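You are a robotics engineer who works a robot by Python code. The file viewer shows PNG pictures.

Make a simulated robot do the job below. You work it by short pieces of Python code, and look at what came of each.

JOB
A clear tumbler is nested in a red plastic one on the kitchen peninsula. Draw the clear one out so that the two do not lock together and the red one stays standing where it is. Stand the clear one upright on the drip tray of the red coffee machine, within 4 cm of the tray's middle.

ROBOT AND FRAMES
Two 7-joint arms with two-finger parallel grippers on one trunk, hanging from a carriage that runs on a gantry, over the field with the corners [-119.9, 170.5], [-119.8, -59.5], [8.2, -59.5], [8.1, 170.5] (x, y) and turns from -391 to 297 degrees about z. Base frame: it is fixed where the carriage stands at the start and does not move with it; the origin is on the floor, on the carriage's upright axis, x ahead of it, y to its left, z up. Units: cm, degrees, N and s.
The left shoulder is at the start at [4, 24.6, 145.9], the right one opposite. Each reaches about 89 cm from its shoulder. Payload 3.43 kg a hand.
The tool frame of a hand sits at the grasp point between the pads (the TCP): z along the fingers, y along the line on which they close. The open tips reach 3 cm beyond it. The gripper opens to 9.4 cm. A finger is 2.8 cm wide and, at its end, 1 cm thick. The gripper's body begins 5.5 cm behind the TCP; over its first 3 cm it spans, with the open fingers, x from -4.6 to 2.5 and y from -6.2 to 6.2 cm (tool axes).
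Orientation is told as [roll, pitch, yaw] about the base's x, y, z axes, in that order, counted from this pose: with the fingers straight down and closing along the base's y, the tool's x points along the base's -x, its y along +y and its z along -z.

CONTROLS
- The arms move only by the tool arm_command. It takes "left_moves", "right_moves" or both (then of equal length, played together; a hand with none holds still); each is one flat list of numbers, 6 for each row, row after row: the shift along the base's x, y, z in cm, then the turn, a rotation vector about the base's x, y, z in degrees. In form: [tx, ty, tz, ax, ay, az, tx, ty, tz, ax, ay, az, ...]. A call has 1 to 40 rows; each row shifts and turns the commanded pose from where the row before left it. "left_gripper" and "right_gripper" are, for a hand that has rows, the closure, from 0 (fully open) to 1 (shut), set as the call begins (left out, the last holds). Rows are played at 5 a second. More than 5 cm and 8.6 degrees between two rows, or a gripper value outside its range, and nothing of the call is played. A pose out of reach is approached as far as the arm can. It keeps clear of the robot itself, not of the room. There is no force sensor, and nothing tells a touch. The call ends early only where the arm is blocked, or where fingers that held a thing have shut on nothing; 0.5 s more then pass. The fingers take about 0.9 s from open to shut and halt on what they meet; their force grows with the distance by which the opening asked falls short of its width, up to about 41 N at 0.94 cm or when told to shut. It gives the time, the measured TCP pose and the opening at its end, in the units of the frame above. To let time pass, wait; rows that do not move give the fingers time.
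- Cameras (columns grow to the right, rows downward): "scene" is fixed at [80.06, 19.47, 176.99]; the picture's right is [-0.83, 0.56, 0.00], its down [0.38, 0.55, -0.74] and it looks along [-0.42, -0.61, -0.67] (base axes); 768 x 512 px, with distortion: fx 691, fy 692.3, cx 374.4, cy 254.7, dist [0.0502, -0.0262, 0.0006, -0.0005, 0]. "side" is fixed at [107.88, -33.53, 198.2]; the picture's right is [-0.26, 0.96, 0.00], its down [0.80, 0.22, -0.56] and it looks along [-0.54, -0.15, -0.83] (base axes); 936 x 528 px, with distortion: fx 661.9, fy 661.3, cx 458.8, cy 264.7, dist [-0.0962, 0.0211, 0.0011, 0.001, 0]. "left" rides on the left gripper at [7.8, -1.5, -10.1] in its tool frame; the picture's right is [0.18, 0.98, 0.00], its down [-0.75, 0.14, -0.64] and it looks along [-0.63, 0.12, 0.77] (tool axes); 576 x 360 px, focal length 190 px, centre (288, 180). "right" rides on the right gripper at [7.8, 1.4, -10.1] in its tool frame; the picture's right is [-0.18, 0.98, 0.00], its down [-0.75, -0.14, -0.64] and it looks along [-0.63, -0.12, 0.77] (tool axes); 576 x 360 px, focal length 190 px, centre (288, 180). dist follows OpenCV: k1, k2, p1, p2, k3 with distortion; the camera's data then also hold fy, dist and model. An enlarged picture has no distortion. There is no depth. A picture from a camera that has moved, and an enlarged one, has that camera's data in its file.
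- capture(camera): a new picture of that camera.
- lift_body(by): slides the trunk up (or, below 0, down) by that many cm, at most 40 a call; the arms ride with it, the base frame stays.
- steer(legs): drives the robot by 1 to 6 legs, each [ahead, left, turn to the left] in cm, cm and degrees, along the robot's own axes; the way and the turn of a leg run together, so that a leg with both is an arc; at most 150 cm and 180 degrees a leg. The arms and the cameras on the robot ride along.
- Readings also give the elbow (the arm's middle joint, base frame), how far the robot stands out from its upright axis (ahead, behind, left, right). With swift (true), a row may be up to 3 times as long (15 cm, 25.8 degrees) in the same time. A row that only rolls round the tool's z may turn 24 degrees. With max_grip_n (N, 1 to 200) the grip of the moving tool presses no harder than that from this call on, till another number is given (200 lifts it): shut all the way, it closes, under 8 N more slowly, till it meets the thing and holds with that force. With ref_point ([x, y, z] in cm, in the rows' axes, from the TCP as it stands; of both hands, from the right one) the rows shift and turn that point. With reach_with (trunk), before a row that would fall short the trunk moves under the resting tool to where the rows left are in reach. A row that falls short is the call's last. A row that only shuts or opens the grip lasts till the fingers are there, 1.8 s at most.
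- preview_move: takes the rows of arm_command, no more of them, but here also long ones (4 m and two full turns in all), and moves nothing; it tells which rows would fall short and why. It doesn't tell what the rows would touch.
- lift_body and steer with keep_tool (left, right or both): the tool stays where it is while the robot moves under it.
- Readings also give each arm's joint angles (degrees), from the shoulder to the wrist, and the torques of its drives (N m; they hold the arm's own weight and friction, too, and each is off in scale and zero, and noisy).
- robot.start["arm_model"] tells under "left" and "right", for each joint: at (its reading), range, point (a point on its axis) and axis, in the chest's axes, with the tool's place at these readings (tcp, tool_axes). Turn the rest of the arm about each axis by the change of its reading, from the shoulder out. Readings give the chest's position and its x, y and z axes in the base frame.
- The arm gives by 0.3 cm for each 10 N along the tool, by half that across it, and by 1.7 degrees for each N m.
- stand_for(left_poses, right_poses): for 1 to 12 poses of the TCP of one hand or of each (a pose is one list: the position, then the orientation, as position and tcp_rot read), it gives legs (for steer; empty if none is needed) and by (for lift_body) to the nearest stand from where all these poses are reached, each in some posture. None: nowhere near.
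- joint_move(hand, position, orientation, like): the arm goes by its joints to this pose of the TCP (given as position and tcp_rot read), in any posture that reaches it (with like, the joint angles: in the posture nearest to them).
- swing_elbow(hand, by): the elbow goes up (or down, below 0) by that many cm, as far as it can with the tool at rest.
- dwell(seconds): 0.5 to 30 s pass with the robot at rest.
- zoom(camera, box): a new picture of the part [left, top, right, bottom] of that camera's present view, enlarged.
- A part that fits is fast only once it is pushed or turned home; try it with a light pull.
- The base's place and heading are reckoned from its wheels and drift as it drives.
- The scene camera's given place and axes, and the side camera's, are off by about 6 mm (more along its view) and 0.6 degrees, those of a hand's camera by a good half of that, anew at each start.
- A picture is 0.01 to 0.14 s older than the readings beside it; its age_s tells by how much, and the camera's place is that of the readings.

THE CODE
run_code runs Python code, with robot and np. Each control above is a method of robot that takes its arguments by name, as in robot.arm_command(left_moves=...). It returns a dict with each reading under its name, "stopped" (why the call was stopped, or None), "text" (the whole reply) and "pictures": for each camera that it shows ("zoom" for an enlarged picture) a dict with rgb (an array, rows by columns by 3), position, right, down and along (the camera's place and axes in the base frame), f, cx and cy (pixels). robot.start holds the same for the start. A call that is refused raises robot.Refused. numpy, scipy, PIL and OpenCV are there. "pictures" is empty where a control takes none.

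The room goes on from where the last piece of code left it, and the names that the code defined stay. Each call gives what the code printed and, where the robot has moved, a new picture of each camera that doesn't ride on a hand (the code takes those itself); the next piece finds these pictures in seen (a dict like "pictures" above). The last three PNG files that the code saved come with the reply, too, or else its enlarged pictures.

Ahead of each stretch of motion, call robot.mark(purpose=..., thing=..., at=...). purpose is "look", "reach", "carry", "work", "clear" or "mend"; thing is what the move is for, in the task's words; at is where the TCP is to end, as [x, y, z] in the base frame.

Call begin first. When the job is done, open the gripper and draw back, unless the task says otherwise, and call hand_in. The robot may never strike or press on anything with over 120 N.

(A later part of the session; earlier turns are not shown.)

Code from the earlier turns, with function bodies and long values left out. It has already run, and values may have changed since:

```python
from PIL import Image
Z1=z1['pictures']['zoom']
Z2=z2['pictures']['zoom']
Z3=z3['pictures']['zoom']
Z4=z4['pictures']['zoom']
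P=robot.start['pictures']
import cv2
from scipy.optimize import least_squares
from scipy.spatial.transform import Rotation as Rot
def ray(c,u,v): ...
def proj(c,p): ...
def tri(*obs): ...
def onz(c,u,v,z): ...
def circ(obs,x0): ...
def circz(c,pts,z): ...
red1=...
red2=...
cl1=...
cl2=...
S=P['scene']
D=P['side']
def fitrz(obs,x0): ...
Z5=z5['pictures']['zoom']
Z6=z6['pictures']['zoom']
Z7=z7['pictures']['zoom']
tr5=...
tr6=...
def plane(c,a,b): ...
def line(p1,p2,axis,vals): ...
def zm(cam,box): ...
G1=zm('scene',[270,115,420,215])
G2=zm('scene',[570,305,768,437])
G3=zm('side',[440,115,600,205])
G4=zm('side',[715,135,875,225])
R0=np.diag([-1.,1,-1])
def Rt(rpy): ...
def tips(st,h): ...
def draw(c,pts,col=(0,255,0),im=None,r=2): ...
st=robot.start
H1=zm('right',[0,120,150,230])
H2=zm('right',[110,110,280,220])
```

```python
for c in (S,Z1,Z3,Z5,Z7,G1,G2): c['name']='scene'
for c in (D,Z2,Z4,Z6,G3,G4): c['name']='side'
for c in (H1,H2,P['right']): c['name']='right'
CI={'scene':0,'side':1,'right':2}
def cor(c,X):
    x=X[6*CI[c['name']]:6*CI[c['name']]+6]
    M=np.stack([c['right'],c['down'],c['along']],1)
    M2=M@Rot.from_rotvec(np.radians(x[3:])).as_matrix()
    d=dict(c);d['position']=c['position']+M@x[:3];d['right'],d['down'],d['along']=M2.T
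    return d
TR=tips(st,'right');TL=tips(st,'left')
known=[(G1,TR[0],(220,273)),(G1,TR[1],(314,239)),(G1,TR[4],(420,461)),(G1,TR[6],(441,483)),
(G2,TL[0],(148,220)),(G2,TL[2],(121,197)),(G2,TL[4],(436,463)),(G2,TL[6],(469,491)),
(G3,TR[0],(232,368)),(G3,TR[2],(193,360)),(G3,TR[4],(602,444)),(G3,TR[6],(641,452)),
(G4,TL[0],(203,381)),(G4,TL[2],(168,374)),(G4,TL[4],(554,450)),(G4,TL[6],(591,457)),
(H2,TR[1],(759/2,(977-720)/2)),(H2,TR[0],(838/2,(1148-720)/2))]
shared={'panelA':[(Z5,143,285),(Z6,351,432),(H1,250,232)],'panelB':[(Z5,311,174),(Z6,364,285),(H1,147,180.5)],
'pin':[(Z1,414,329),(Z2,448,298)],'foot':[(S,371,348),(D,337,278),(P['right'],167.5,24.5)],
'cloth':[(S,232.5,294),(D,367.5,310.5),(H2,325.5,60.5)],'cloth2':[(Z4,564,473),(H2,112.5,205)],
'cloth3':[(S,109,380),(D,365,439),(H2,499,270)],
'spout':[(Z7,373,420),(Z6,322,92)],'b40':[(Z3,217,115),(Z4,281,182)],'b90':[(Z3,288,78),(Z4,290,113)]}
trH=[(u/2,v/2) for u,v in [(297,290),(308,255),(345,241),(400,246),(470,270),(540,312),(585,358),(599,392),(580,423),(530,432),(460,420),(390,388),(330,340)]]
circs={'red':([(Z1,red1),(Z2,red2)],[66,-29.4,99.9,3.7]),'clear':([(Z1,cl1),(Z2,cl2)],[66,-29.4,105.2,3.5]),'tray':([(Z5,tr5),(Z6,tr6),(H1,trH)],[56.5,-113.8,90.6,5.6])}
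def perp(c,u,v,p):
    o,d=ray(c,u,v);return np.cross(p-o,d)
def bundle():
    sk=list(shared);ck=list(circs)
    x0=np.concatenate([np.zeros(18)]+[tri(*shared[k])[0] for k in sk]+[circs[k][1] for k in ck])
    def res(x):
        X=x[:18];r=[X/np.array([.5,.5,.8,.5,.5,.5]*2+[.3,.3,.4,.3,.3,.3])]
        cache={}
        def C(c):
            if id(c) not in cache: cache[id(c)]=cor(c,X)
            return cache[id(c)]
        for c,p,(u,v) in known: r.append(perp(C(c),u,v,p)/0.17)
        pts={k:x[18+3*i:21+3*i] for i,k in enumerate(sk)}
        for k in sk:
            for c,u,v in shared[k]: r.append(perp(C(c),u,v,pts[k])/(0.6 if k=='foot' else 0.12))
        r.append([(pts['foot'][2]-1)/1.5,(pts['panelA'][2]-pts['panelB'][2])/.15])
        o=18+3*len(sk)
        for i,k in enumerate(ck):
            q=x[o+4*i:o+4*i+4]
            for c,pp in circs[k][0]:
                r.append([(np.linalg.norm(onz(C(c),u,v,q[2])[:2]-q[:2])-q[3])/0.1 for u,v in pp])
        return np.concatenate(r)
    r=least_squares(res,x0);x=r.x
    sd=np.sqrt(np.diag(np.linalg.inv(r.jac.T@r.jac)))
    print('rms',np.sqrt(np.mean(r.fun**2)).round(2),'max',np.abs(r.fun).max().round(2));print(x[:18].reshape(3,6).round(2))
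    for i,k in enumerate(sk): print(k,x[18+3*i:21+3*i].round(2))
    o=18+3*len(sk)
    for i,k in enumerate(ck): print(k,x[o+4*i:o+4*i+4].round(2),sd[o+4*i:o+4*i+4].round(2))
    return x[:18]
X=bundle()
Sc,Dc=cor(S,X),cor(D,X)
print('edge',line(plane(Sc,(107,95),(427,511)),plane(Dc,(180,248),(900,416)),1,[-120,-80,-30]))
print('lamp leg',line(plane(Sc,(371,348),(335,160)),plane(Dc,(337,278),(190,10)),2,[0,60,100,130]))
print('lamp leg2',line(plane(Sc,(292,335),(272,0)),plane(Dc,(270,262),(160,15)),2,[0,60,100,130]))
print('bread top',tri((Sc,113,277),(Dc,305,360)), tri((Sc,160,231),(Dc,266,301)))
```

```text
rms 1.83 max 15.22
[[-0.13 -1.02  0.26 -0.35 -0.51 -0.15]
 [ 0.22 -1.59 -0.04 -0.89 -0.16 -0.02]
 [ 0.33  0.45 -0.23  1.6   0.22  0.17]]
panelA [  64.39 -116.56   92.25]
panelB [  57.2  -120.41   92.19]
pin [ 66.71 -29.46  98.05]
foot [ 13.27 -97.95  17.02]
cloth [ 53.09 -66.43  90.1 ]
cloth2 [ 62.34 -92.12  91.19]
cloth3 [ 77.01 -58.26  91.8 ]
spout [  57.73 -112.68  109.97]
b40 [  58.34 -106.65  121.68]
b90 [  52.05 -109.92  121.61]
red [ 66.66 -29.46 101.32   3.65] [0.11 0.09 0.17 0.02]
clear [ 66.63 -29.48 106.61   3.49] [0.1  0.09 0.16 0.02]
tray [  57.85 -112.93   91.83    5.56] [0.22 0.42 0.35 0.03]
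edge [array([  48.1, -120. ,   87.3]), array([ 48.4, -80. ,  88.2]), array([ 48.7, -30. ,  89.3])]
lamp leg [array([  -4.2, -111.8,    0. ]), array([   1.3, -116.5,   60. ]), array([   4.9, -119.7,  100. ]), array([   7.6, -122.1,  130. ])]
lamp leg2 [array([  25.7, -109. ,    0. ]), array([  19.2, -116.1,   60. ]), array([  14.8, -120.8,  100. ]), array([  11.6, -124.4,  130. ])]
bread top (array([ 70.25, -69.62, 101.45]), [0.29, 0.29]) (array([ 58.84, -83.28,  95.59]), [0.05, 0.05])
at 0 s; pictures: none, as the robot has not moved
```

```python
shared['foot']=shared['foot'][:2]
X=bundle()
Sc,Dc=cor(S,X),cor(D,X)
print('edge',line(plane(Sc,(107,95),(427,511)),plane(Dc,(180,248),(900,416)),1,[-120,-80,-30]))
print('lamp leg',line(plane(Sc,(371,348),(335,160)),plane(Dc,(337,278),(190,10)),2,[0,60,100,130]))
print('lamp leg2',line(plane(Sc,(292,335),(272,0)),plane(Dc,(270,262),(160,15)),2,[0,60,100,130]))
print('bread top',tri((Sc,113,277),(Dc,305,360)), tri((Sc,160,231),(Dc,266,301)))
Z1c,Z2c=cor(Z1,X),cor(Z2,X)
ax=circ([(Z1c,red1),(Z2c,red2)],[60,-25,100,4])[0][:2]
print('red bottom',fitrz([(Z2c,[(337,395),(350,425),(385,453),(430,463),(470,452),(497,428)]),(Z1c,[(523,450),(505,487),(475,508),(365,493)])],[89,3]))
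print('disc',fitrz([(Z2c,[(385,278),(402,252),(440,239),(480,250),(505,275),(513,300)]),(Z1c,[(353,325),(375,294),(420,279),(460,290),(480,320)])],[96,2]))
print('base bottom corner',tri((cor(Z5,X),360,498),(cor(Z6,X),660,472)))
print('board c',tri((Sc,96,390),(Dc,361,453)),tri((Sc,222,324),(Dc,392,338)),tri((Sc,134,217),(Dc,208,305)))
print('wall',onz(Sc,107,95,90.5),onz(Sc,380,325,0),onz(Sc,443,295,0),onz(Sc,481,331,0),onz(Dc,408,213,0))
print('mantel',tri((Sc,481,331),(Dc,408,213)))
a=zm('side',[780,0,936,90]);b=zm('side',[60,0,300,135])
```

```text
rms 0.37 max 1.56
[[-0.45 -0.14  0.15  0.36 -0.33 -0.44]
 [-0.31 -0.23  0.6  -0.08  0.23  0.06]
 [ 0.4  -0.15 -0.23  0.2   0.24 -0.12]]
panelA [  64.48 -114.3    94.42]
panelB [  57.45 -118.04   94.38]
pin [ 66.5  -29.5   98.24]
foot [  -3.05 -107.6     0.51]
cloth [ 53.26 -65.7   91.66]
cloth2 [ 62.45 -90.69  93.15]
cloth3 [ 76.88 -57.76  93.1 ]
spout [  58.14 -110.67  111.6 ]
b40 [  58.84 -104.9   122.94]
b90 [  52.68 -108.06  122.98]
red [ 66.49 -29.49 101.46   3.64] [0.11 0.09 0.17 0.02]
clear [ 66.51 -29.52 106.67   3.48] [0.1  0.09 0.16 0.02]
tray [  58.07 -110.81   93.94    5.45] [0.22 0.42 0.34 0.03]
edge [array([  48.4, -120. ,   89.5]), array([ 48.5, -80. ,  89.7]), array([ 48.6, -30. ,  89.9])]
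lamp leg [array([  -3.5, -108.1,    0. ]), array([   2.1, -113.8,   60. ]), array([   5.7, -117.5,  100. ]), array([   8.5, -120.3,  130. ])]
lamp leg2 [array([  26.7, -105.4,    0. ]), array([  20.3, -113.2,   60. ]), array([  16.1, -118.4,  100. ]), array([  12.9, -122.3,  130. ])]
bread top (array([ 70.16, -69.05, 102.25]), [0.32, 0.32]) (array([ 58.89, -82.31,  96.91]), [0.06, 0.06])
red bottom (array([91.39,  2.86]), array([ 0.02,  0.07,  0.02, -0.01, -0.04, -0.04,  0.  ,  0.04, -0.06,
       -0.  ]))
disc (array([97.93,  2.03]), array([-0.03,  0.02,  0.  , -0.  ,  0.01, -0.  ,  0.03,  0.04, -0.04,
       -0.04,  0.01]))
base bottom corner (array([  61.55, -102.25,   91.6 ]), [0.0, 0.0])
board c (array([ 79.03, -57.76,  92.22]), [0.03, 0.03]) (array([ 57.94, -59.3 ,  92.6 ]), [0.08, 0.08]) (array([ 60.38, -94.74,  92.44]), [0.01, 0.01])
wall [  48.79989957 -148.47277809   90.5       ] [-1.15035194e+01 -1.14509465e+02 -2.84217094e-14] [ -38.62049015 -113.99677207    0.        ] [-38.75211037 -93.11921532   0.        ] [-3.79523371e+01 -9.24520536e+01 -2.84217094e-14]
mantel (array([-37.61, -92.25,   1.07]), [0.36, 0.36])
at 0 s; pictures: 028_zoom.png, 029_zoom.png
```

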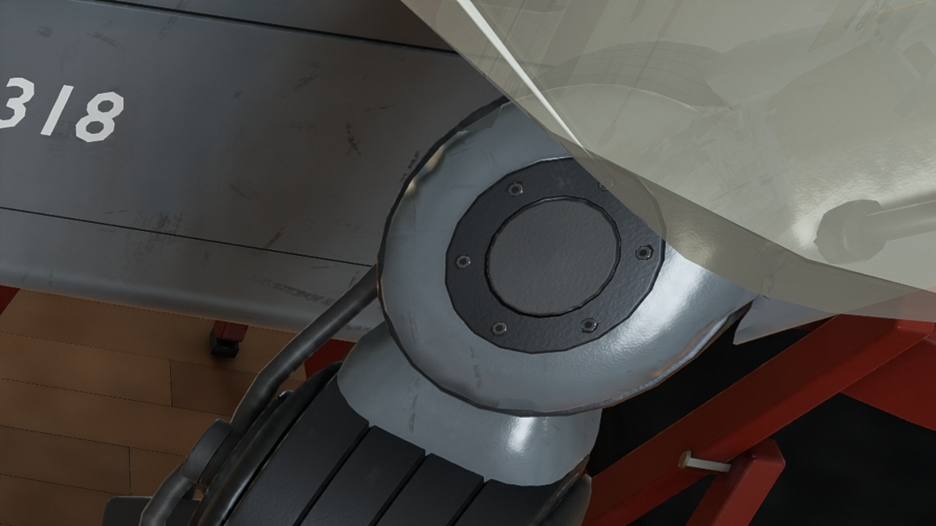

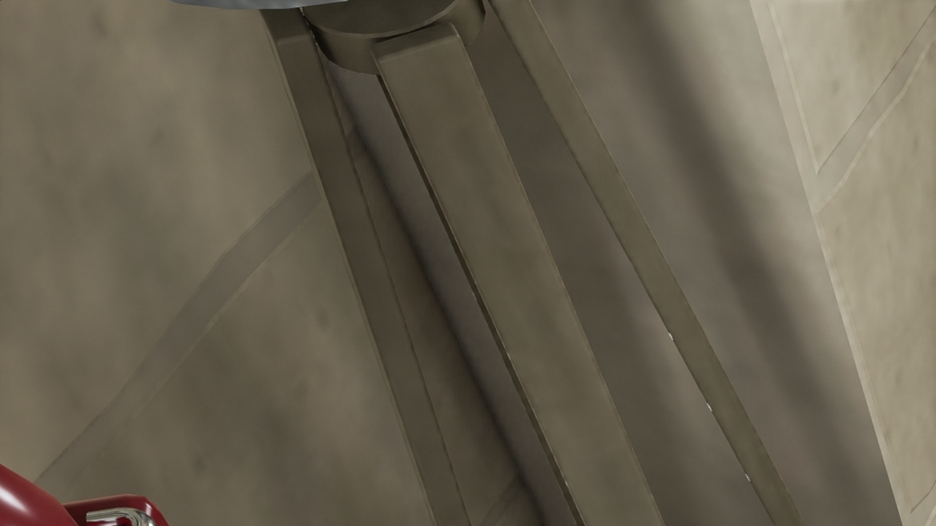

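```python
from scipy.spatial.transform import Slerp
AM=robot.start['arm_model']
def fk(h,q):
    m=AM[h];R=np.eye(3);t=np.zeros(3);pts=[]
    for i in range(7):
        p=np.array(m['point'][i]);a=np.array(m['axis'][i]);a=a/np.linalg.norm(a)
        pts.append(R@p+t)
        Ri=Rot.from_rotvec(a*np.radians(q[i]-m['at'][i])).as_matrix()
        t=t+R@(p-Ri@p);R=R@Ri
    return R@np.array(m['tcp'])+t,R@np.array(m['tool_axes']).T,pts
def rows_from(ps,Rs):
    out=[]
    for i in range(1,len(ps)):
        out+=list(np.array(ps[i])-ps[i-1])+list(Rot.from_matrix(Rs[i]@Rs[i-1].T).as_rotvec(degrees=True))
    return [float(x) for x in out]
def bez(cp,s):
    cp=[np.array(c,float) for c in cp]
    while len(cp)>1: cp=[a*(1-s)+b*s for a,b in zip(cp[:-1],cp[1:])]
    return cp[0]
def path(cp,Ra,Rb,n,rend=1.0):
    t=np.linspace(0,1,n+1);s=t*t*(3-2*t)
    sl=Slerp([0,1],Rot.from_matrix([Ra,Rb]))
    tr=np.clip(t/rend,0,1);sr=tr*tr*(3-2*tr)
    return rows_from([bez(cp,x) for x in s],sl(sr).as_matrix())
p0=np.array(st['right_position']);Ra=Rt(st['right_tcp_rot'])
G=np.array([66.5,-29.5,104.4])
for dz in (0,12):
  for yaw in (-20,0,15):
    for pit in (-60,-65):
        Rb=Rt([0,pit,yaw]);g=G+[0,0,dz]
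        print(dz,yaw,pit,robot.preview_move(right_moves=path([p0,g-14*Rb[:,2],g],Ra,Rb,20,0.8))['text'])
```

```text
0 -20 -60 right hand would fall short: row 11, 12, 13, 14, 15, 16, 17, 18, 19 (row 11: joint 1, 2, 7 at its end (1 is at the shoulder); short by 0.6 cm and 1.0 degrees; another posture of the arm reaches the last pose; with reach_with the robot looks for a place from which the rows are in reach)
0 -20 -65 right hand would fall short: row 11, 12, 13, 14, 15, 16, 17, 18, 20 (row 11: joint 1, 2, 7 at its end (1 is at the shoulder); short by 1.3 cm and 3.0 degrees; another posture of the arm reaches the last pose; with reach_with the robot looks for a place from which the rows are in reach)
0 0 -60 right hand would fall short: row 13, 14, 15, 16, 17, 18, 19 (row 13: joint 1, 2 at its end (1 is at the shoulder); short by 1.9 cm and 3.0 degrees; another posture of the arm reaches the last pose; with reach_with the robot looks for a place from which the rows are in reach)
0 0 -65 right hand would fall short: row 12, 13, 14, 15, 16, 17, 18, 19 (row 12: joint 1, 2 at its end (1 is at the shoulder); short by 0.7 cm and 1.0 degrees; another posture of the arm reaches the last pose; with reach_with the robot looks for a place from which the rows are in reach)
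0 15 -60 right hand would fall short: row 13, 14, 15, 16, 17, 18, 19 (row 13: joint 1, 2 at its end (1 is at the shoulder); short by 1.5 cm and 3.0 degrees; another posture of the arm reaches the last pose; with reach_with the robot looks for a place from which the rows are in reach)
0 15 -65 right hand would fall short: row 12, 13, 14, 15, 16, 17, 18, 19 (row 12: joint 1, 2 at its end (1 is at the shoulder); short by 0.4 cm and 1.0 degrees; another posture of the arm reaches the last pose; with reach_with the robot looks for a place from which the rows are in reach)
12 -20 -60 right hand would fall short: row 14, 16, 17, 18, 20 (row 14: joint 1, 7 at its end (1 is at the shoulder); short by 1.6 cm and 3.0 degrees; another posture of the arm reaches the last pose; with reach_with the robot looks for a place from which the rows are in reach)
12 -20 -65 right hand would fall short: row 13, 15, 17, 18 (row 13: joint 1, 7 at its end (1 is at the shoulder); short by 0.9 cm and 2.0 degrees; another posture of the arm reaches the last pose; with reach_with the robot looks for a place from which the rows are in reach)
12 0 -60 every row is in reach
12 0 -65 right hand would fall short: row 18, 19 (row 18: joint 1, 2 at its end (1 is at the shoulder); short by 0.4 cm and 0.0 degrees; another posture of the arm reaches the last pose; with reach_with the robot looks for a place from which the rows are in reach)
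12 15 -60 every row is in reach
12 15 -65 right hand would fall short: row 19 (row 19: joint 1, 2 at its end (1 is at the shoulder); short by 0.6 cm and 0.0 degrees; another posture of the arm reaches the last pose; with reach_with the robot looks for a place from which the rows are in reach)
at 0 s; pictures: scene, side
```

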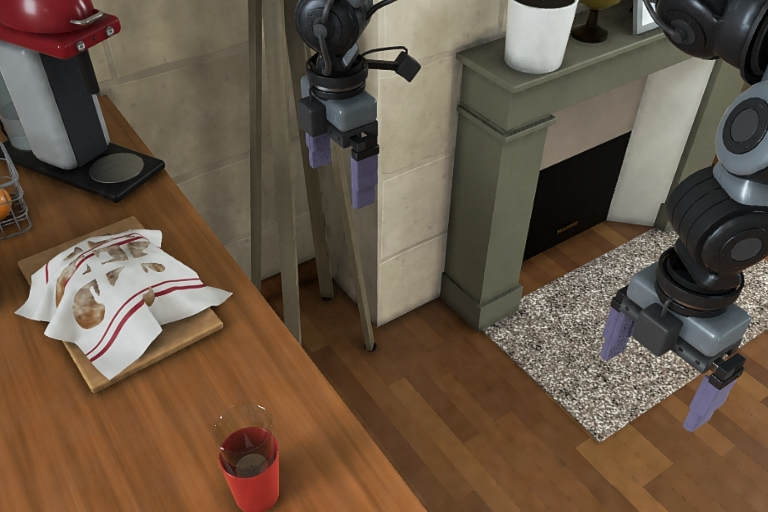

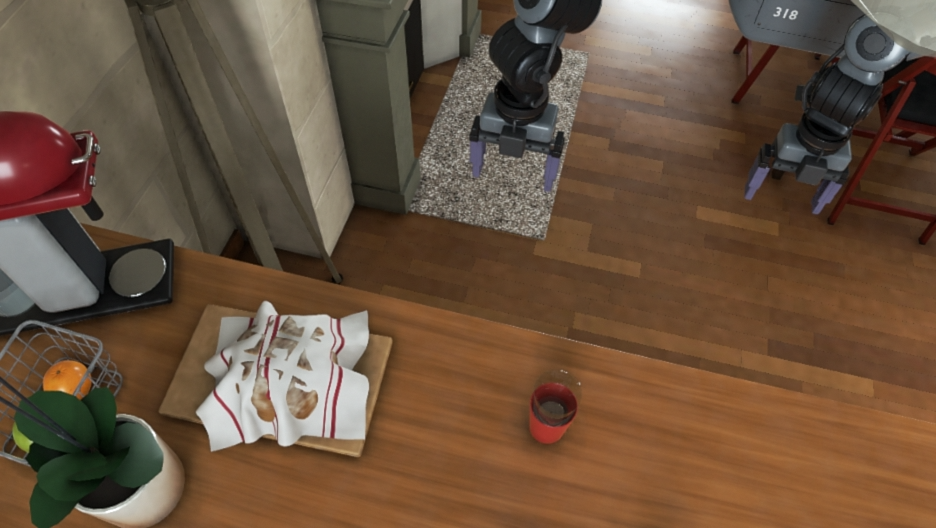

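```python
def ik(h,p,R,q0,w=0.0,qref=None):
    rg=np.array(AM[h]['range']);mid=rg.mean(1);half=(rg[:,1]-rg[:,0])/2
    def res(q):
        pp,RR,_=fk(h,q)
        return np.concatenate([pp-p,Rot.from_matrix(RR@R.T).as_rotvec(degrees=True)*0.5,w*((q-mid)/half)**3])
    r=least_squares(res,np.clip(q0,rg[:,0]+.5,rg[:,1]-.5),bounds=(rg[:,0],rg[:,1]),max_nfev=60)
    return r.x,np.linalg.norm(r.fun[:6]),np.min(np.minimum(r.x-rg[:,0],rg[:,1]-r.x))
rng=np.random.default_rng(0)
def sols(h,p,R,chest,n=14):
    rg=np.array(AM[h]['range']);out=[]
    for i in range(n):
        q0=np.array(AM[h]['at']) if i==0 else rng.uniform(rg[:,0],rg[:,1])
        q,e,m=ik(h,p-chest,R,q0,0.3)
        if e<0.3 and not any(np.abs(q-o).max()<25 for o in out):
            out.append(q);print('   ',q.round(0),'margin',round(m),'elbow',(fk(h,q)[2][3]+chest).round(0))
FL=np.diag([-1.,-1,1])
T=np.array([58.07,-110.8,101.1])
for nm,F in(('camdown',np.eye(3)),('camup',FL)):
  for zc in (130,118):
    print(nm,zc,'grasp');sols('right',G,Rt([0,-62,5])@F,np.array([0,0,zc]))
    print(nm,zc,'place');sols('right',T,Rt([0,-62,-52])@F,np.array([5,-34,zc]))
```

```text
camdown 130 grasp
    [-66. 136.  30. 102.   2. -34. 126.] margin 0 elbow [ 28. -47. 138.]
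    [ 47.  57. -57. 101. -18. -38.  82.] margin 43 elbow [ 20. -51. 117.]
    [ 113.  -23.  143.  100.   28.  -47. -163.] margin 0 elbow [ 34. -13. 140.]
    [ 25.  41. -22. 101. -25. -44.  60.] margin 43 elbow [ 18. -46. 107.]
camdown 130 place
    [  4.  52.  11.  78.  -5. -47.  59.] margin 66 elbow [ 14. -86. 110.]
    [ 11.  36.  24.  78.   3. -47.  30.] margin 59 elbow [ 17. -80. 104.]
    [ 27.  79. -45.  77. -14. -42. 109.] margin 63 elbow [ 15. -92. 124.]
    [ 61.   2.  85.  77.  14. -34. -72.] margin 25 elbow [ 39. -63. 114.]
camdown 118 grasp
    [-52. 130.  38. 107. -18. -28. 130.] margin 14 elbow [ 24. -49. 130.]
    [ 69.  60. -63. 106. -40. -38. 103.] margin 38 elbow [ 23. -53. 112.]
camdown 118 place
    [-32. 100.  17.  84. -32. -37. 130.] margin 34 elbow [ 15. -92. 122.]
    [ 43.  14.  47.  84.  29. -54. -41.] margin 37 elbow [ 32. -69.  96.]
    [ 16.  83. -15.  84. -34. -44. 110.] margin 50 elbow [ 13. -92. 114.]
    [  6.  67.  12.  84. -31. -53.  85.] margin 53 elbow [ 13. -90. 106.]
    [ -45.  147.  -31.   86.   -7.  -21. -172.] margin 0 elbow [ 30. -78. 135.]
camup 130 grasp
    [ 23. -16.  27. 101. -18. -61. 163.] margin 7 elbow [ 19. -16. 101.]
    [114. -20. 147. 101.  27. -46.  13.] margin 0 elbow [ 35. -15. 141.]
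    [-65. 137.  29. 102.   2. -34. -54.] margin 1 elbow [ 29. -47. 138.]
camup 130 place
    [-58. 116.   8.  77. -14. -34. -26.] margin 8 elbow [ 24. -89. 135.]
    [ 29.  80. -47.  77. -14. -41. -70.] margin 67 elbow [ 15. -92. 124.]
    [ 65.   2.  90.  77.  14. -33. 102.] margin 25 elbow [ 40. -63. 116.]
camup 118 grasp
    [-51. 132.  35. 107. -16. -28. -49.] margin 15 elbow [ 24. -49. 131.]
    [ 69.  60. -64. 106. -40. -38. -77.] margin 38 elbow [ 23. -53. 112.]
    [131. -20. 147. 106.  35. -34.   8.] margin 0 elbow [ 30. -15. 137.]
    [ 35. -20.  23. 107.  10. -77. 138.] margin 3 elbow [ 25. -14.  93.]
camup 118 place
    [-29. 105.   8.  84. -30. -34. -44.] margin 37 elbow [ 16. -91. 124.]
    [ 84.   2.  90.  84.  29. -33.  79.] margin 25 elbow [ 43. -63. 114.]
    [  6.  71.   8.  84. -32. -51. -88.] margin 52 elbow [ 13. -91. 108.]
    [ 36.  86. -38.  84. -34. -43. -66.] margin 50 elbow [ 13. -92. 116.]
    [ 62.   5.  66.  84.  34. -44. 107.] margin 28 elbow [ 39. -64. 103.]
at 0 s; pictures: none, as the robot has not moved
```

```python
bc=dict(b);bc['name']='side';bc=cor(bc,X)
for z in (125,130,135,140,145,150): print(z,'hub',onz(bc,390,5,z).round(0),'shade',onz(bc,260,9,z).round(0))
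dz=np.array([0,0,26.])
for yaw in (5,12):
    Rg=Rt([0,-62,yaw]);hd=np.array([np.cos(np.radians(yaw)),np.sin(np.radians(yaw)),0])
    pre=G-10*hd+[0,0,.6]
    r1=path([p0,pre+dz-7*hd,pre+dz],Ra,Rg,13)
    r2=path([pre+dz,G+dz],Rg,Rg,3)+path([G+dz,G+dz+[0,0,8]],Rg,Rg,3)
    Rp=Rt([0,-62,-52]);hp=np.array([np.cos(np.radians(-52)),np.sin(np.radians(-52)),0])
    Tr=T+dz-[5,-34,0]
    r3=path([G+dz+[0,0,8],Tr-25*hp+[0,0,9],Tr-10*hp+[0,0,2]],Rg,Rp,14)+path([Tr-10*hp+[0,0,2],Tr],Rp,Rp,4)
    print(yaw,robot.preview_move(right_moves=r1+r2+r3)['text'])
```

```text
125 hub [  16. -118.  125.] shade [  18. -124.  125.]
130 hub [  22. -112.  130.] shade [  24. -118.  130.]
135 hub [  29. -106.  135.] shade [  31. -112.  135.]
140 hub [  35. -100.  140.] shade [  37. -105.  140.]
145 hub [ 41. -95. 145.] shade [ 43. -99. 145.]
150 hub [ 48. -89. 150.] shade [ 49. -93. 150.]
5 every row is in reach
12 every row is in reach
at 0 s; pictures: scene, side
```

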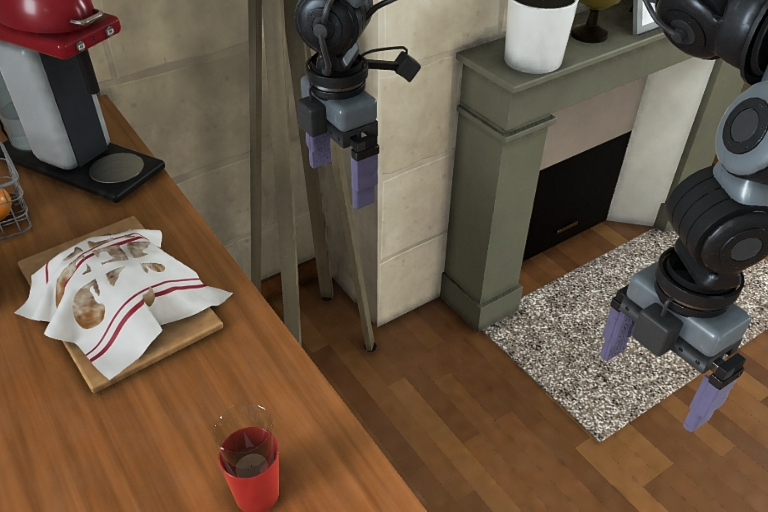

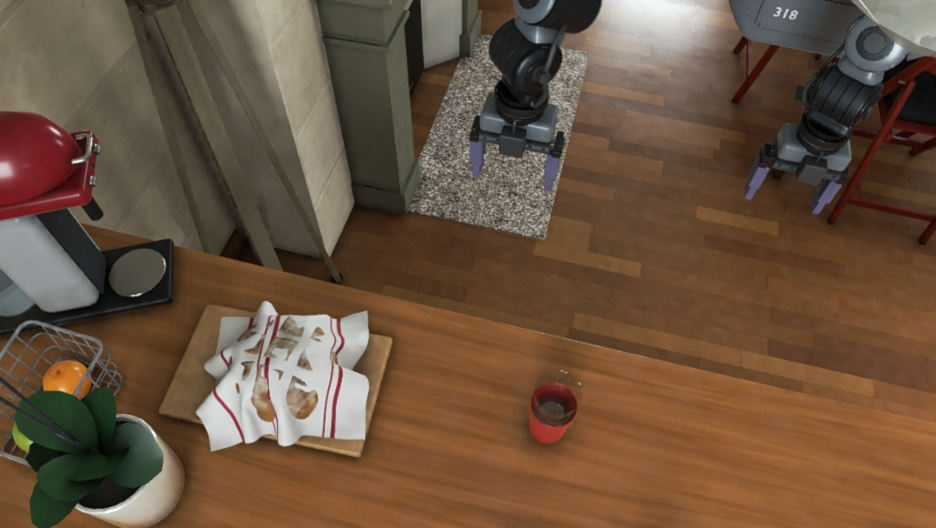

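```python
yaw=8;Rg=Rt([0,-62,yaw]);hd=np.array([np.cos(np.radians(yaw)),np.sin(np.radians(yaw)),0])
pre=G-10*hd+[0,0,.3]
robot.mark(purpose='reach',thing='clear tumbler',at=[float(x) for x in G])
s1=robot.lift_body(by=-26)
print(s1['text'])
C1={k:robot.capture(camera=k)['pictures'][k] for k in ('left','right')}
rows=path([np.array(s1['right_position']),pre-7*hd,pre],Rt(s1['right_tcp_rot']),Rg,13)
pv=robot.preview_move(right_moves=rows)['text'];print(pv)
if s1['stopped'] is None and 'every row' in pv:
    s2=robot.arm_command(right_moves=rows,right_gripper=0);print(s2['text'])
    C2={k:robot.capture(camera=k)['pictures'][k] for k in ('left','right')}
    Image.fromarray(np.vstack([C2['right']['rgb'],C2['left']['rgb']])).resize((1152,1440),Image.LANCZOS).save('c.png')
```

```text
time: 3.7
left_position: [31.96, -2.01, 96.75]
left_tcp_rot: [0.0, -0.1, -0.1]
left_width: 9.37
left_joint angles: [127.3, 1.4, -116.9, 121.5, -49.5, 19.6, -151.8]
left_joint torques: [20.29, 3.34, 6.86, -6.07, -0.05, -0.12, 0.01]
left_elbow: [31.88, 22.74, 139.42]
right_position: [44.03, -42.74, 102.66]
right_tcp_rot: [0.0, 0.1, -0.1]
right_width: 9.4
right_joint angles: [-27.7, 129.2, 18.5, 108.5, -64.0, 27.4, 130.9]
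right_joint torques: [13.05, 12.21, 7.11, -3.74, -0.06, 0.04, 0.02]
right_elbow: [16.95, -50.27, 138.01]
trunk travel left (down, up): [-35.2, 42.9]
robot x, y, heading: [-0.37, 0.05, 0.1]
stands out: [49.5, 9.4, 31.6, 58.6]
chest position: [0.09, 0.06, 119.87]
chest axes: [[1.0, 0.0, 0.0001], [0.0, 1.0, 0.0], [-0.0001, 0.0, 1.0]]
every row is in reach
time: 6.7
left_position: [31.94, -2.0, 96.74]
left_tcp_rot: [0.0, -0.1, -0.1]
left_width: 9.37
left_joint angles: [127.3, 1.4, -116.9, 121.5, -49.5, 19.6, -151.8]
left_joint torques: [20.04, 3.68, 6.85, -4.99, -0.06, -0.12, 0.0]
left_elbow: [31.88, 22.74, 139.42]
right_position: [56.68, -30.95, 104.5]
right_tcp_rot: [-0.4, -62.2, 8.4]
right_width: 9.4
right_joint angles: [-40.1, 115.4, 25.0, 125.4, -13.4, -33.4, 118.5]
right_joint torques: [13.21, 10.23, 8.84, -1.16, 1.61, -0.23, -0.07]
right_elbow: [16.13, -54.76, 129.82]
right joints allow a turn about the tool's z of: [60.0, -300.0]
trunk travel left (down, up): [-35.2, 42.9]
robot x, y, heading: [-0.37, 0.05, 0.1]
stands out: [60.8, 9.4, 31.6, 63.0]
chest position: [0.08, 0.07, 119.86]
chest axes: [[1.0, 0.0, 0.0], [0.0, 1.0, 0.0001], [0.0, -0.0001, 1.0]]
at 7 s; pictures: scene, side, c.png
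```

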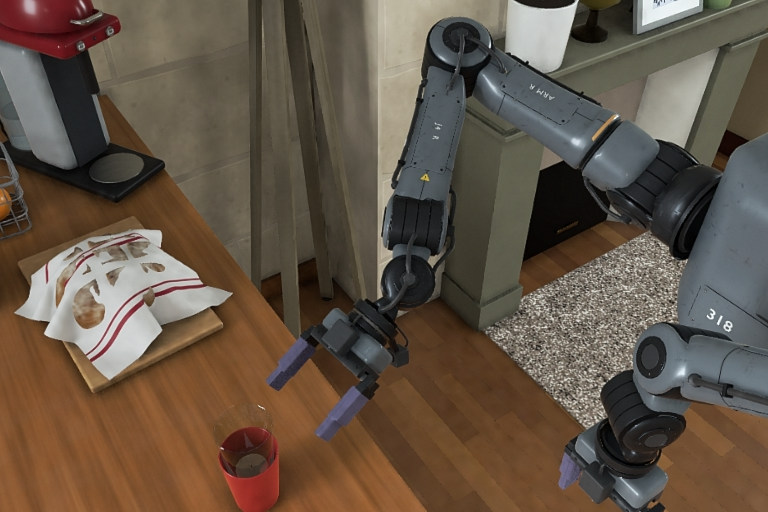

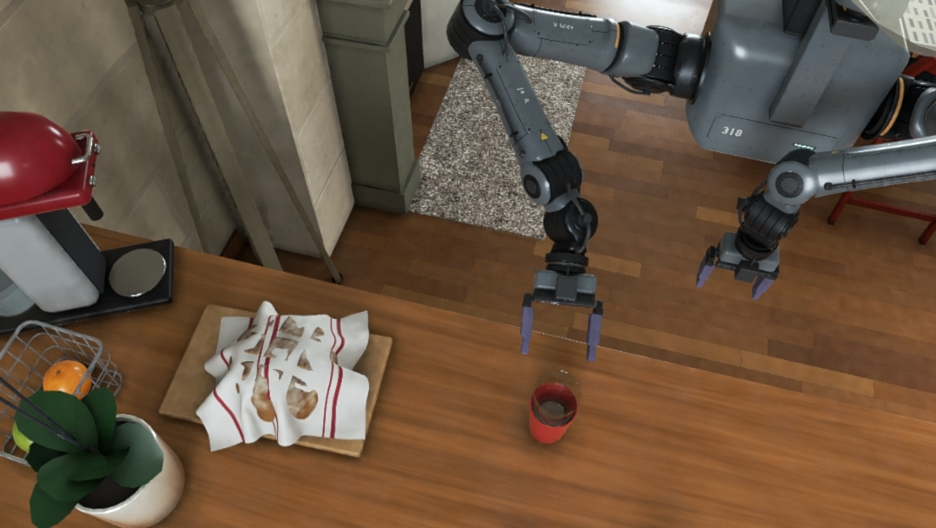

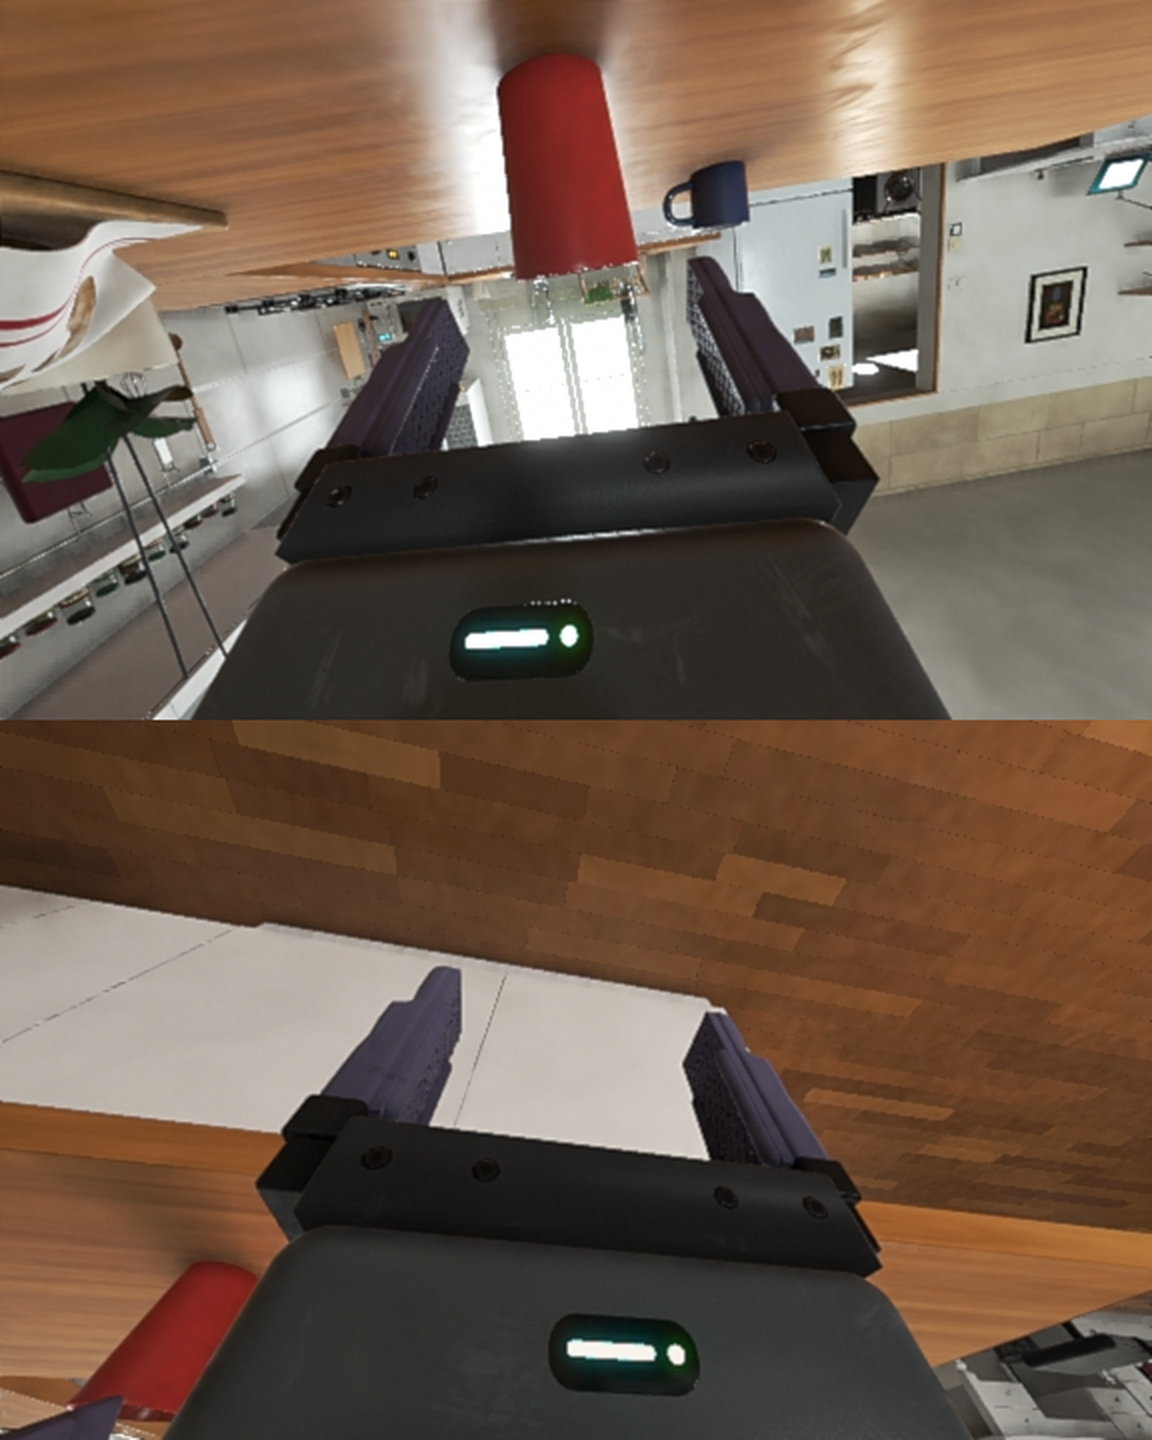

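```python
def zc(cam,box):
    c=zm(cam,box);c['name']=cam;return c
def ring(x,y,z,r,n=24): return np.array([[x+r*np.cos(a),y+r*np.sin(a),z] for a in np.linspace(0,2*np.pi,n,endpoint=False)])
model=np.vstack([ring(66.5,-29.5,101.46,3.64),ring(66.5,-29.5,106.67,3.48),ring(66.5,-29.5,91.39,2.86),tips(s2,'right')])
A1=zc('right',[190,15,380,200]);A2=zc('scene',[200,330,400,512]);A3=zc('side',[490,300,630,450])
Image.fromarray(draw(cor(A1,X),model,r=1)).resize((1152,720),Image.LANCZOS).save('a.png')
Image.fromarray(draw(cor(A2,X),model,r=1)).resize((1536,1024),Image.LANCZOS).save('b.png')
Image.fromarray(draw(cor(A3,X),model,r=1)[:,200:736]).resize((1072,1052),Image.LANCZOS).save('c.png')
```

```text
at 7 s; pictures: a.png, b.png, c.png
```

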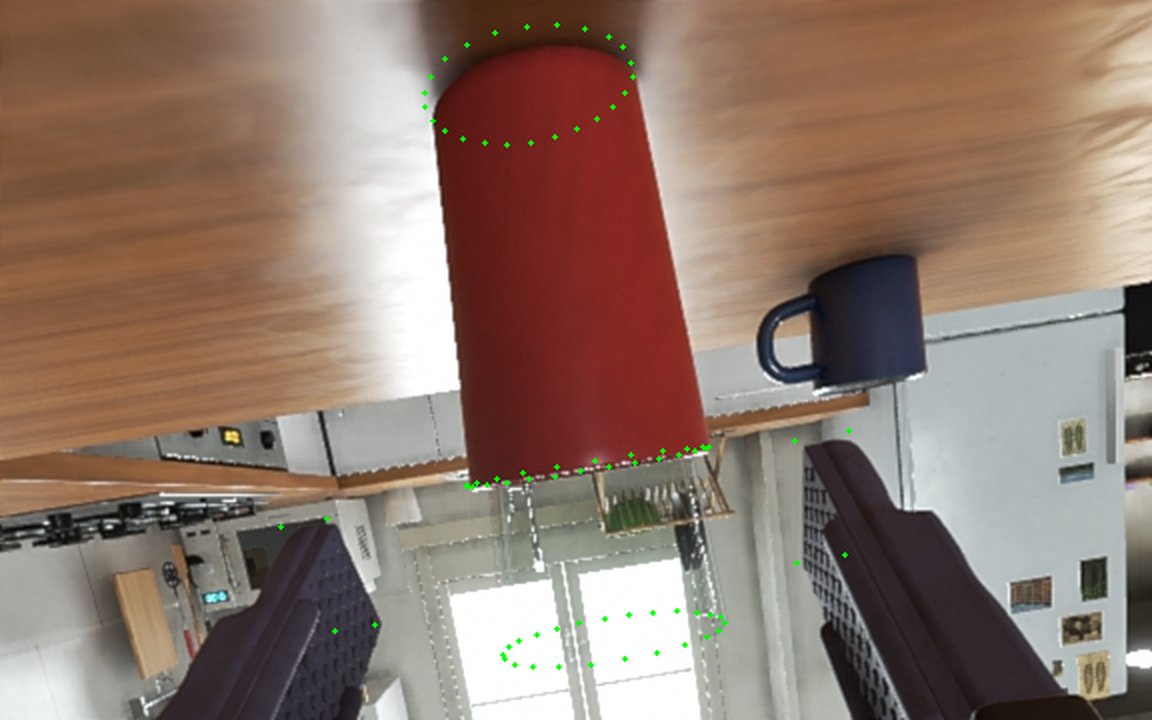

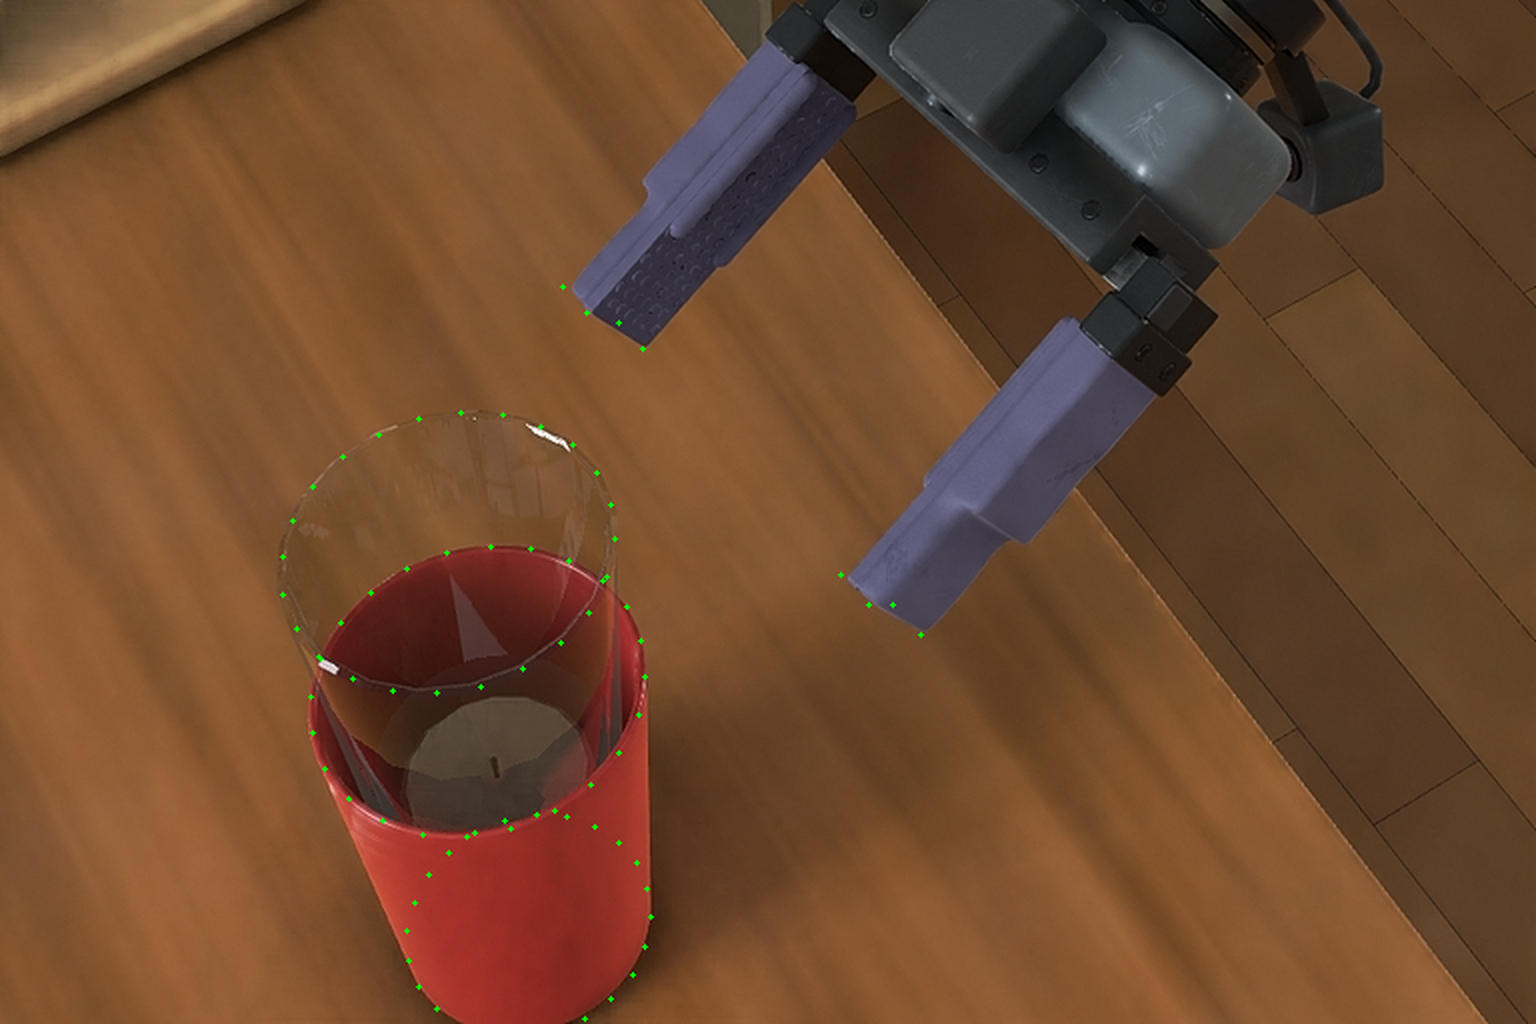

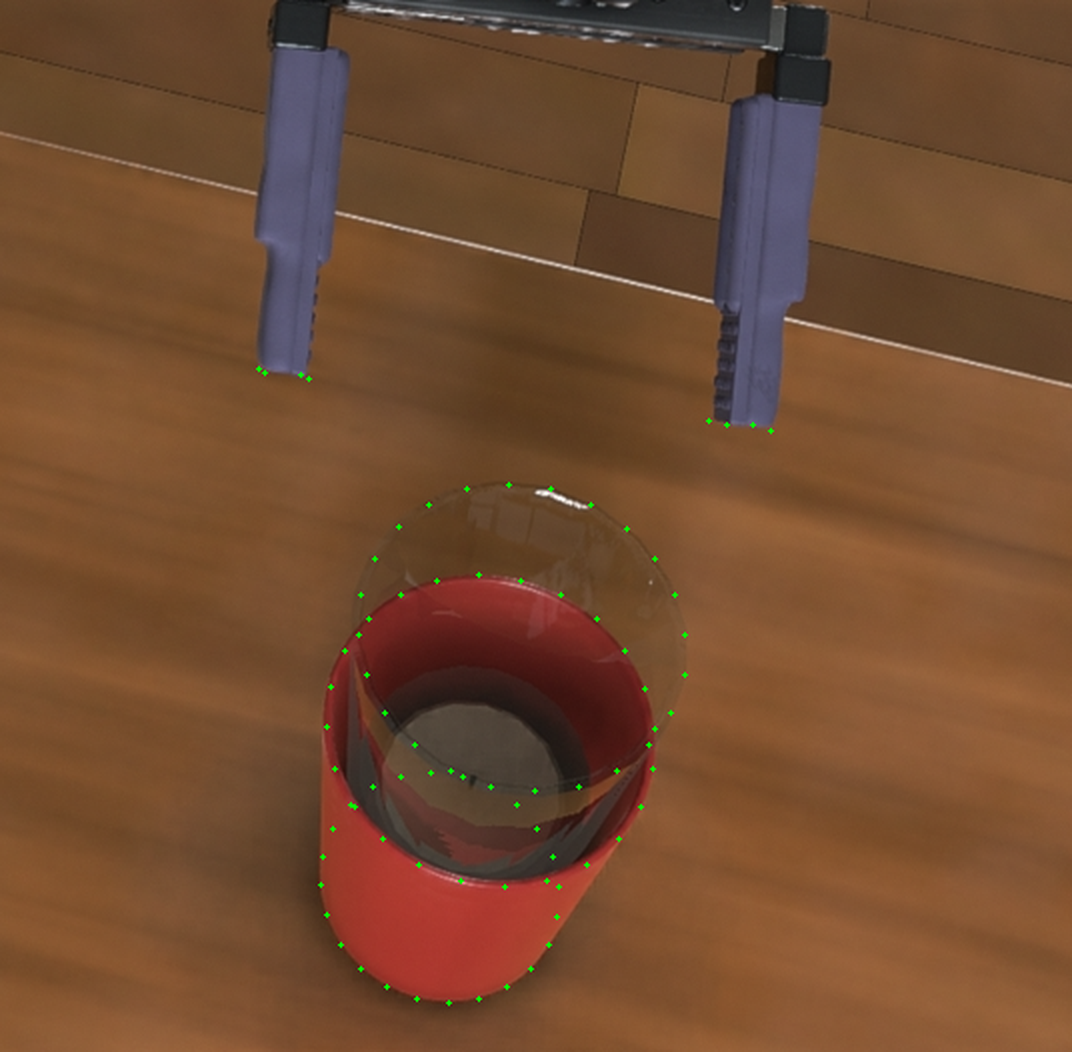

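```python
G=np.array([66.5,-29.48,104.5])-0.5*hd
robot.mark(purpose='reach',thing='clear tumbler',at=[float(x) for x in G])
s3=robot.arm_command(right_moves=path([np.array(s2['right_position']),G],Rg,Rg,7))
print(s3['right_position'],s3['right_tcp_rot'],s3['stopped'])
if s3['stopped'] is None and np.linalg.norm(np.array(s3['right_position'])-G)<0.5:
    s4=robot.arm_command(right_moves=[0]*6,right_gripper=1,max_grip_n=15)
    print(s4['text'])
B1=zc('right',[150,0,420,240]);B2=zc('scene',[180,384,308,512]);B3=zc('side',[500,355,610,455])
```

```text
[65.95, -29.27, 104.42] [-0.3, -62.2, 8.2] None
time: 10.8
left_position: [31.94, -2.01, 96.73]
left_tcp_rot: [0.0, -0.1, -0.1]
left_width: 9.37
left_joint angles: [127.3, 1.4, -116.9, 121.5, -49.5, 19.6, -151.8]
left_joint torques: [20.63, 2.83, 7.02, -4.72, -0.09, -0.05, 0.0]
left_elbow: [32.01, 22.78, 139.31]
right_position: [65.9, -29.32, 104.43]
right_tcp_rot: [-0.4, -62.2, 8.3]
right_width: 7.18
right_joint angles: [-51.9, 130.4, 32.7, 107.9, -10.9, -27.2, 126.5]
right_joint torques: [17.28, 7.75, 8.98, -2.92, 1.5, -0.27, -0.06]
right_elbow: [24.12, -49.43, 132.28]
right joints allow a turn about the tool's z of: [50.0, -310.0]
trunk travel left (down, up): [-35.2, 42.9]
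robot x, y, heading: [-0.37, 0.05, 0.1]
stands out: [69.7, 9.4, 31.6, 57.8]
chest position: [0.08, 0.06, 119.86]
chest axes: [[1.0, 0.0, 0.0], [0.0, 1.0, 0.0], [0.0, 0.0, 1.0]]
at 11 s; pictures: scene, side, 059_zoom.png, 060_zoom.png, 061_zoom.png
```

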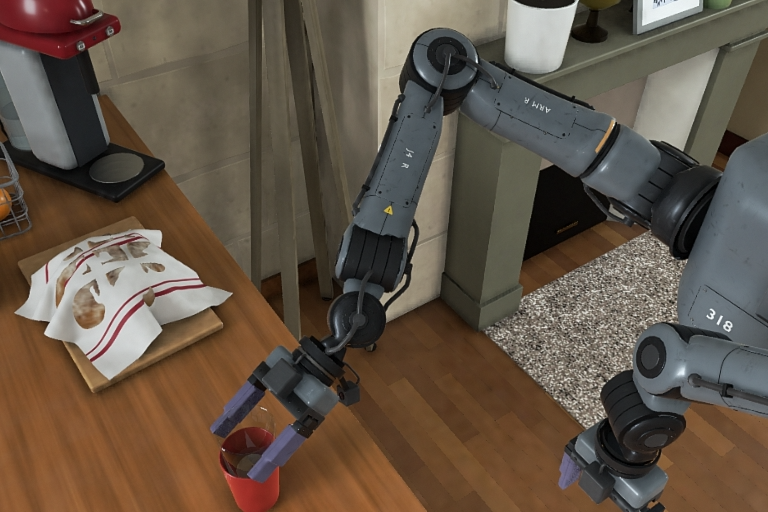

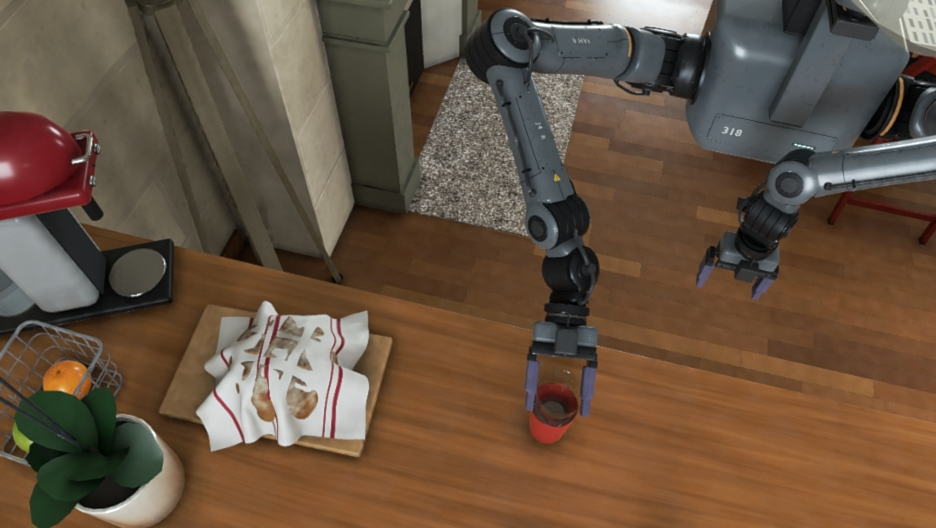

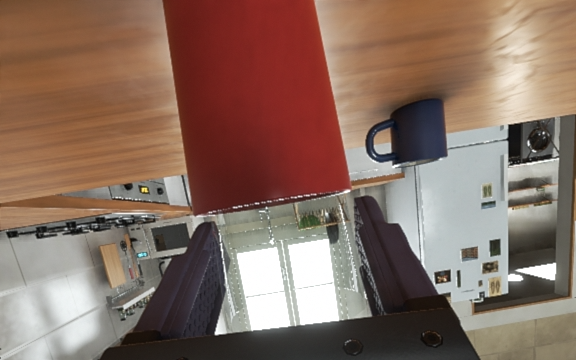

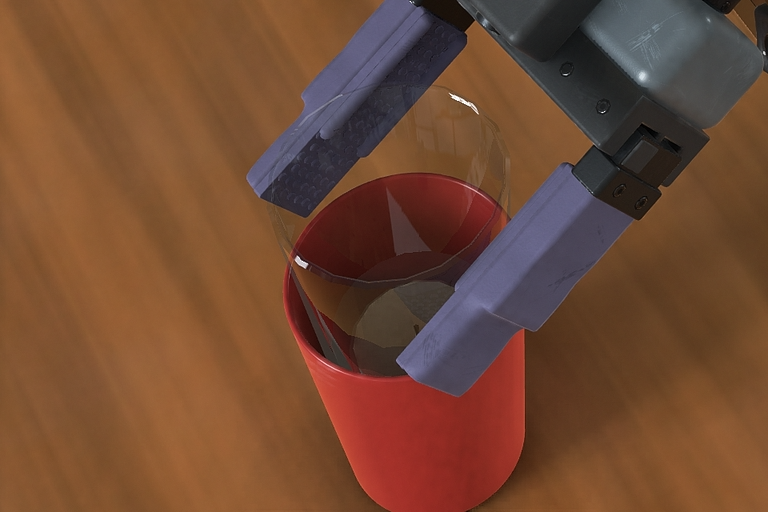

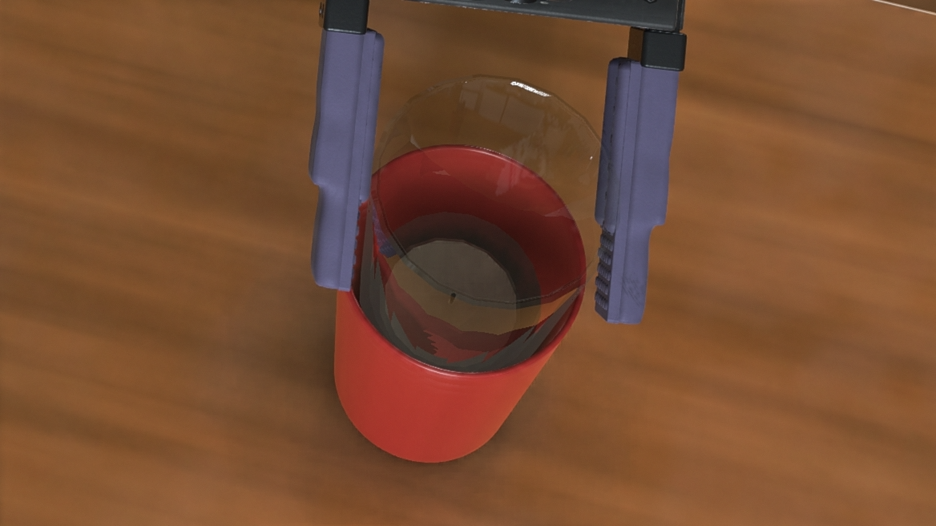

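```python
robot.mark(purpose='work',thing='clear tumbler, drawn out of the red one',at=[65.95,-29.6,116.0])
s5=robot.arm_command(right_moves=[0.02,-0.12,0.2,0,0,0, 0.02,-0.1,0.3,0,0,0, 0,-0.06,0.3,0,0,0])
print(s5['right_position'],s5['right_tcp_rot'],s5['right_width'],s5['stopped'],s5['right_joint torques'])
B1=zc('right',[150,0,420,240]);B2=zc('scene',[180,384,308,512]);B3=zc('side',[500,355,610,455])
```

```text
[65.92, -29.56, 105.28] [-0.4, -62.0, 8.3] 7.18 None [18.17, 7.81, 9.77, -3.1, 1.7, -0.64, -0.02]
at 12 s; pictures: scene, side, 064_zoom.png, 065_zoom.png, 066_zoom.png
```

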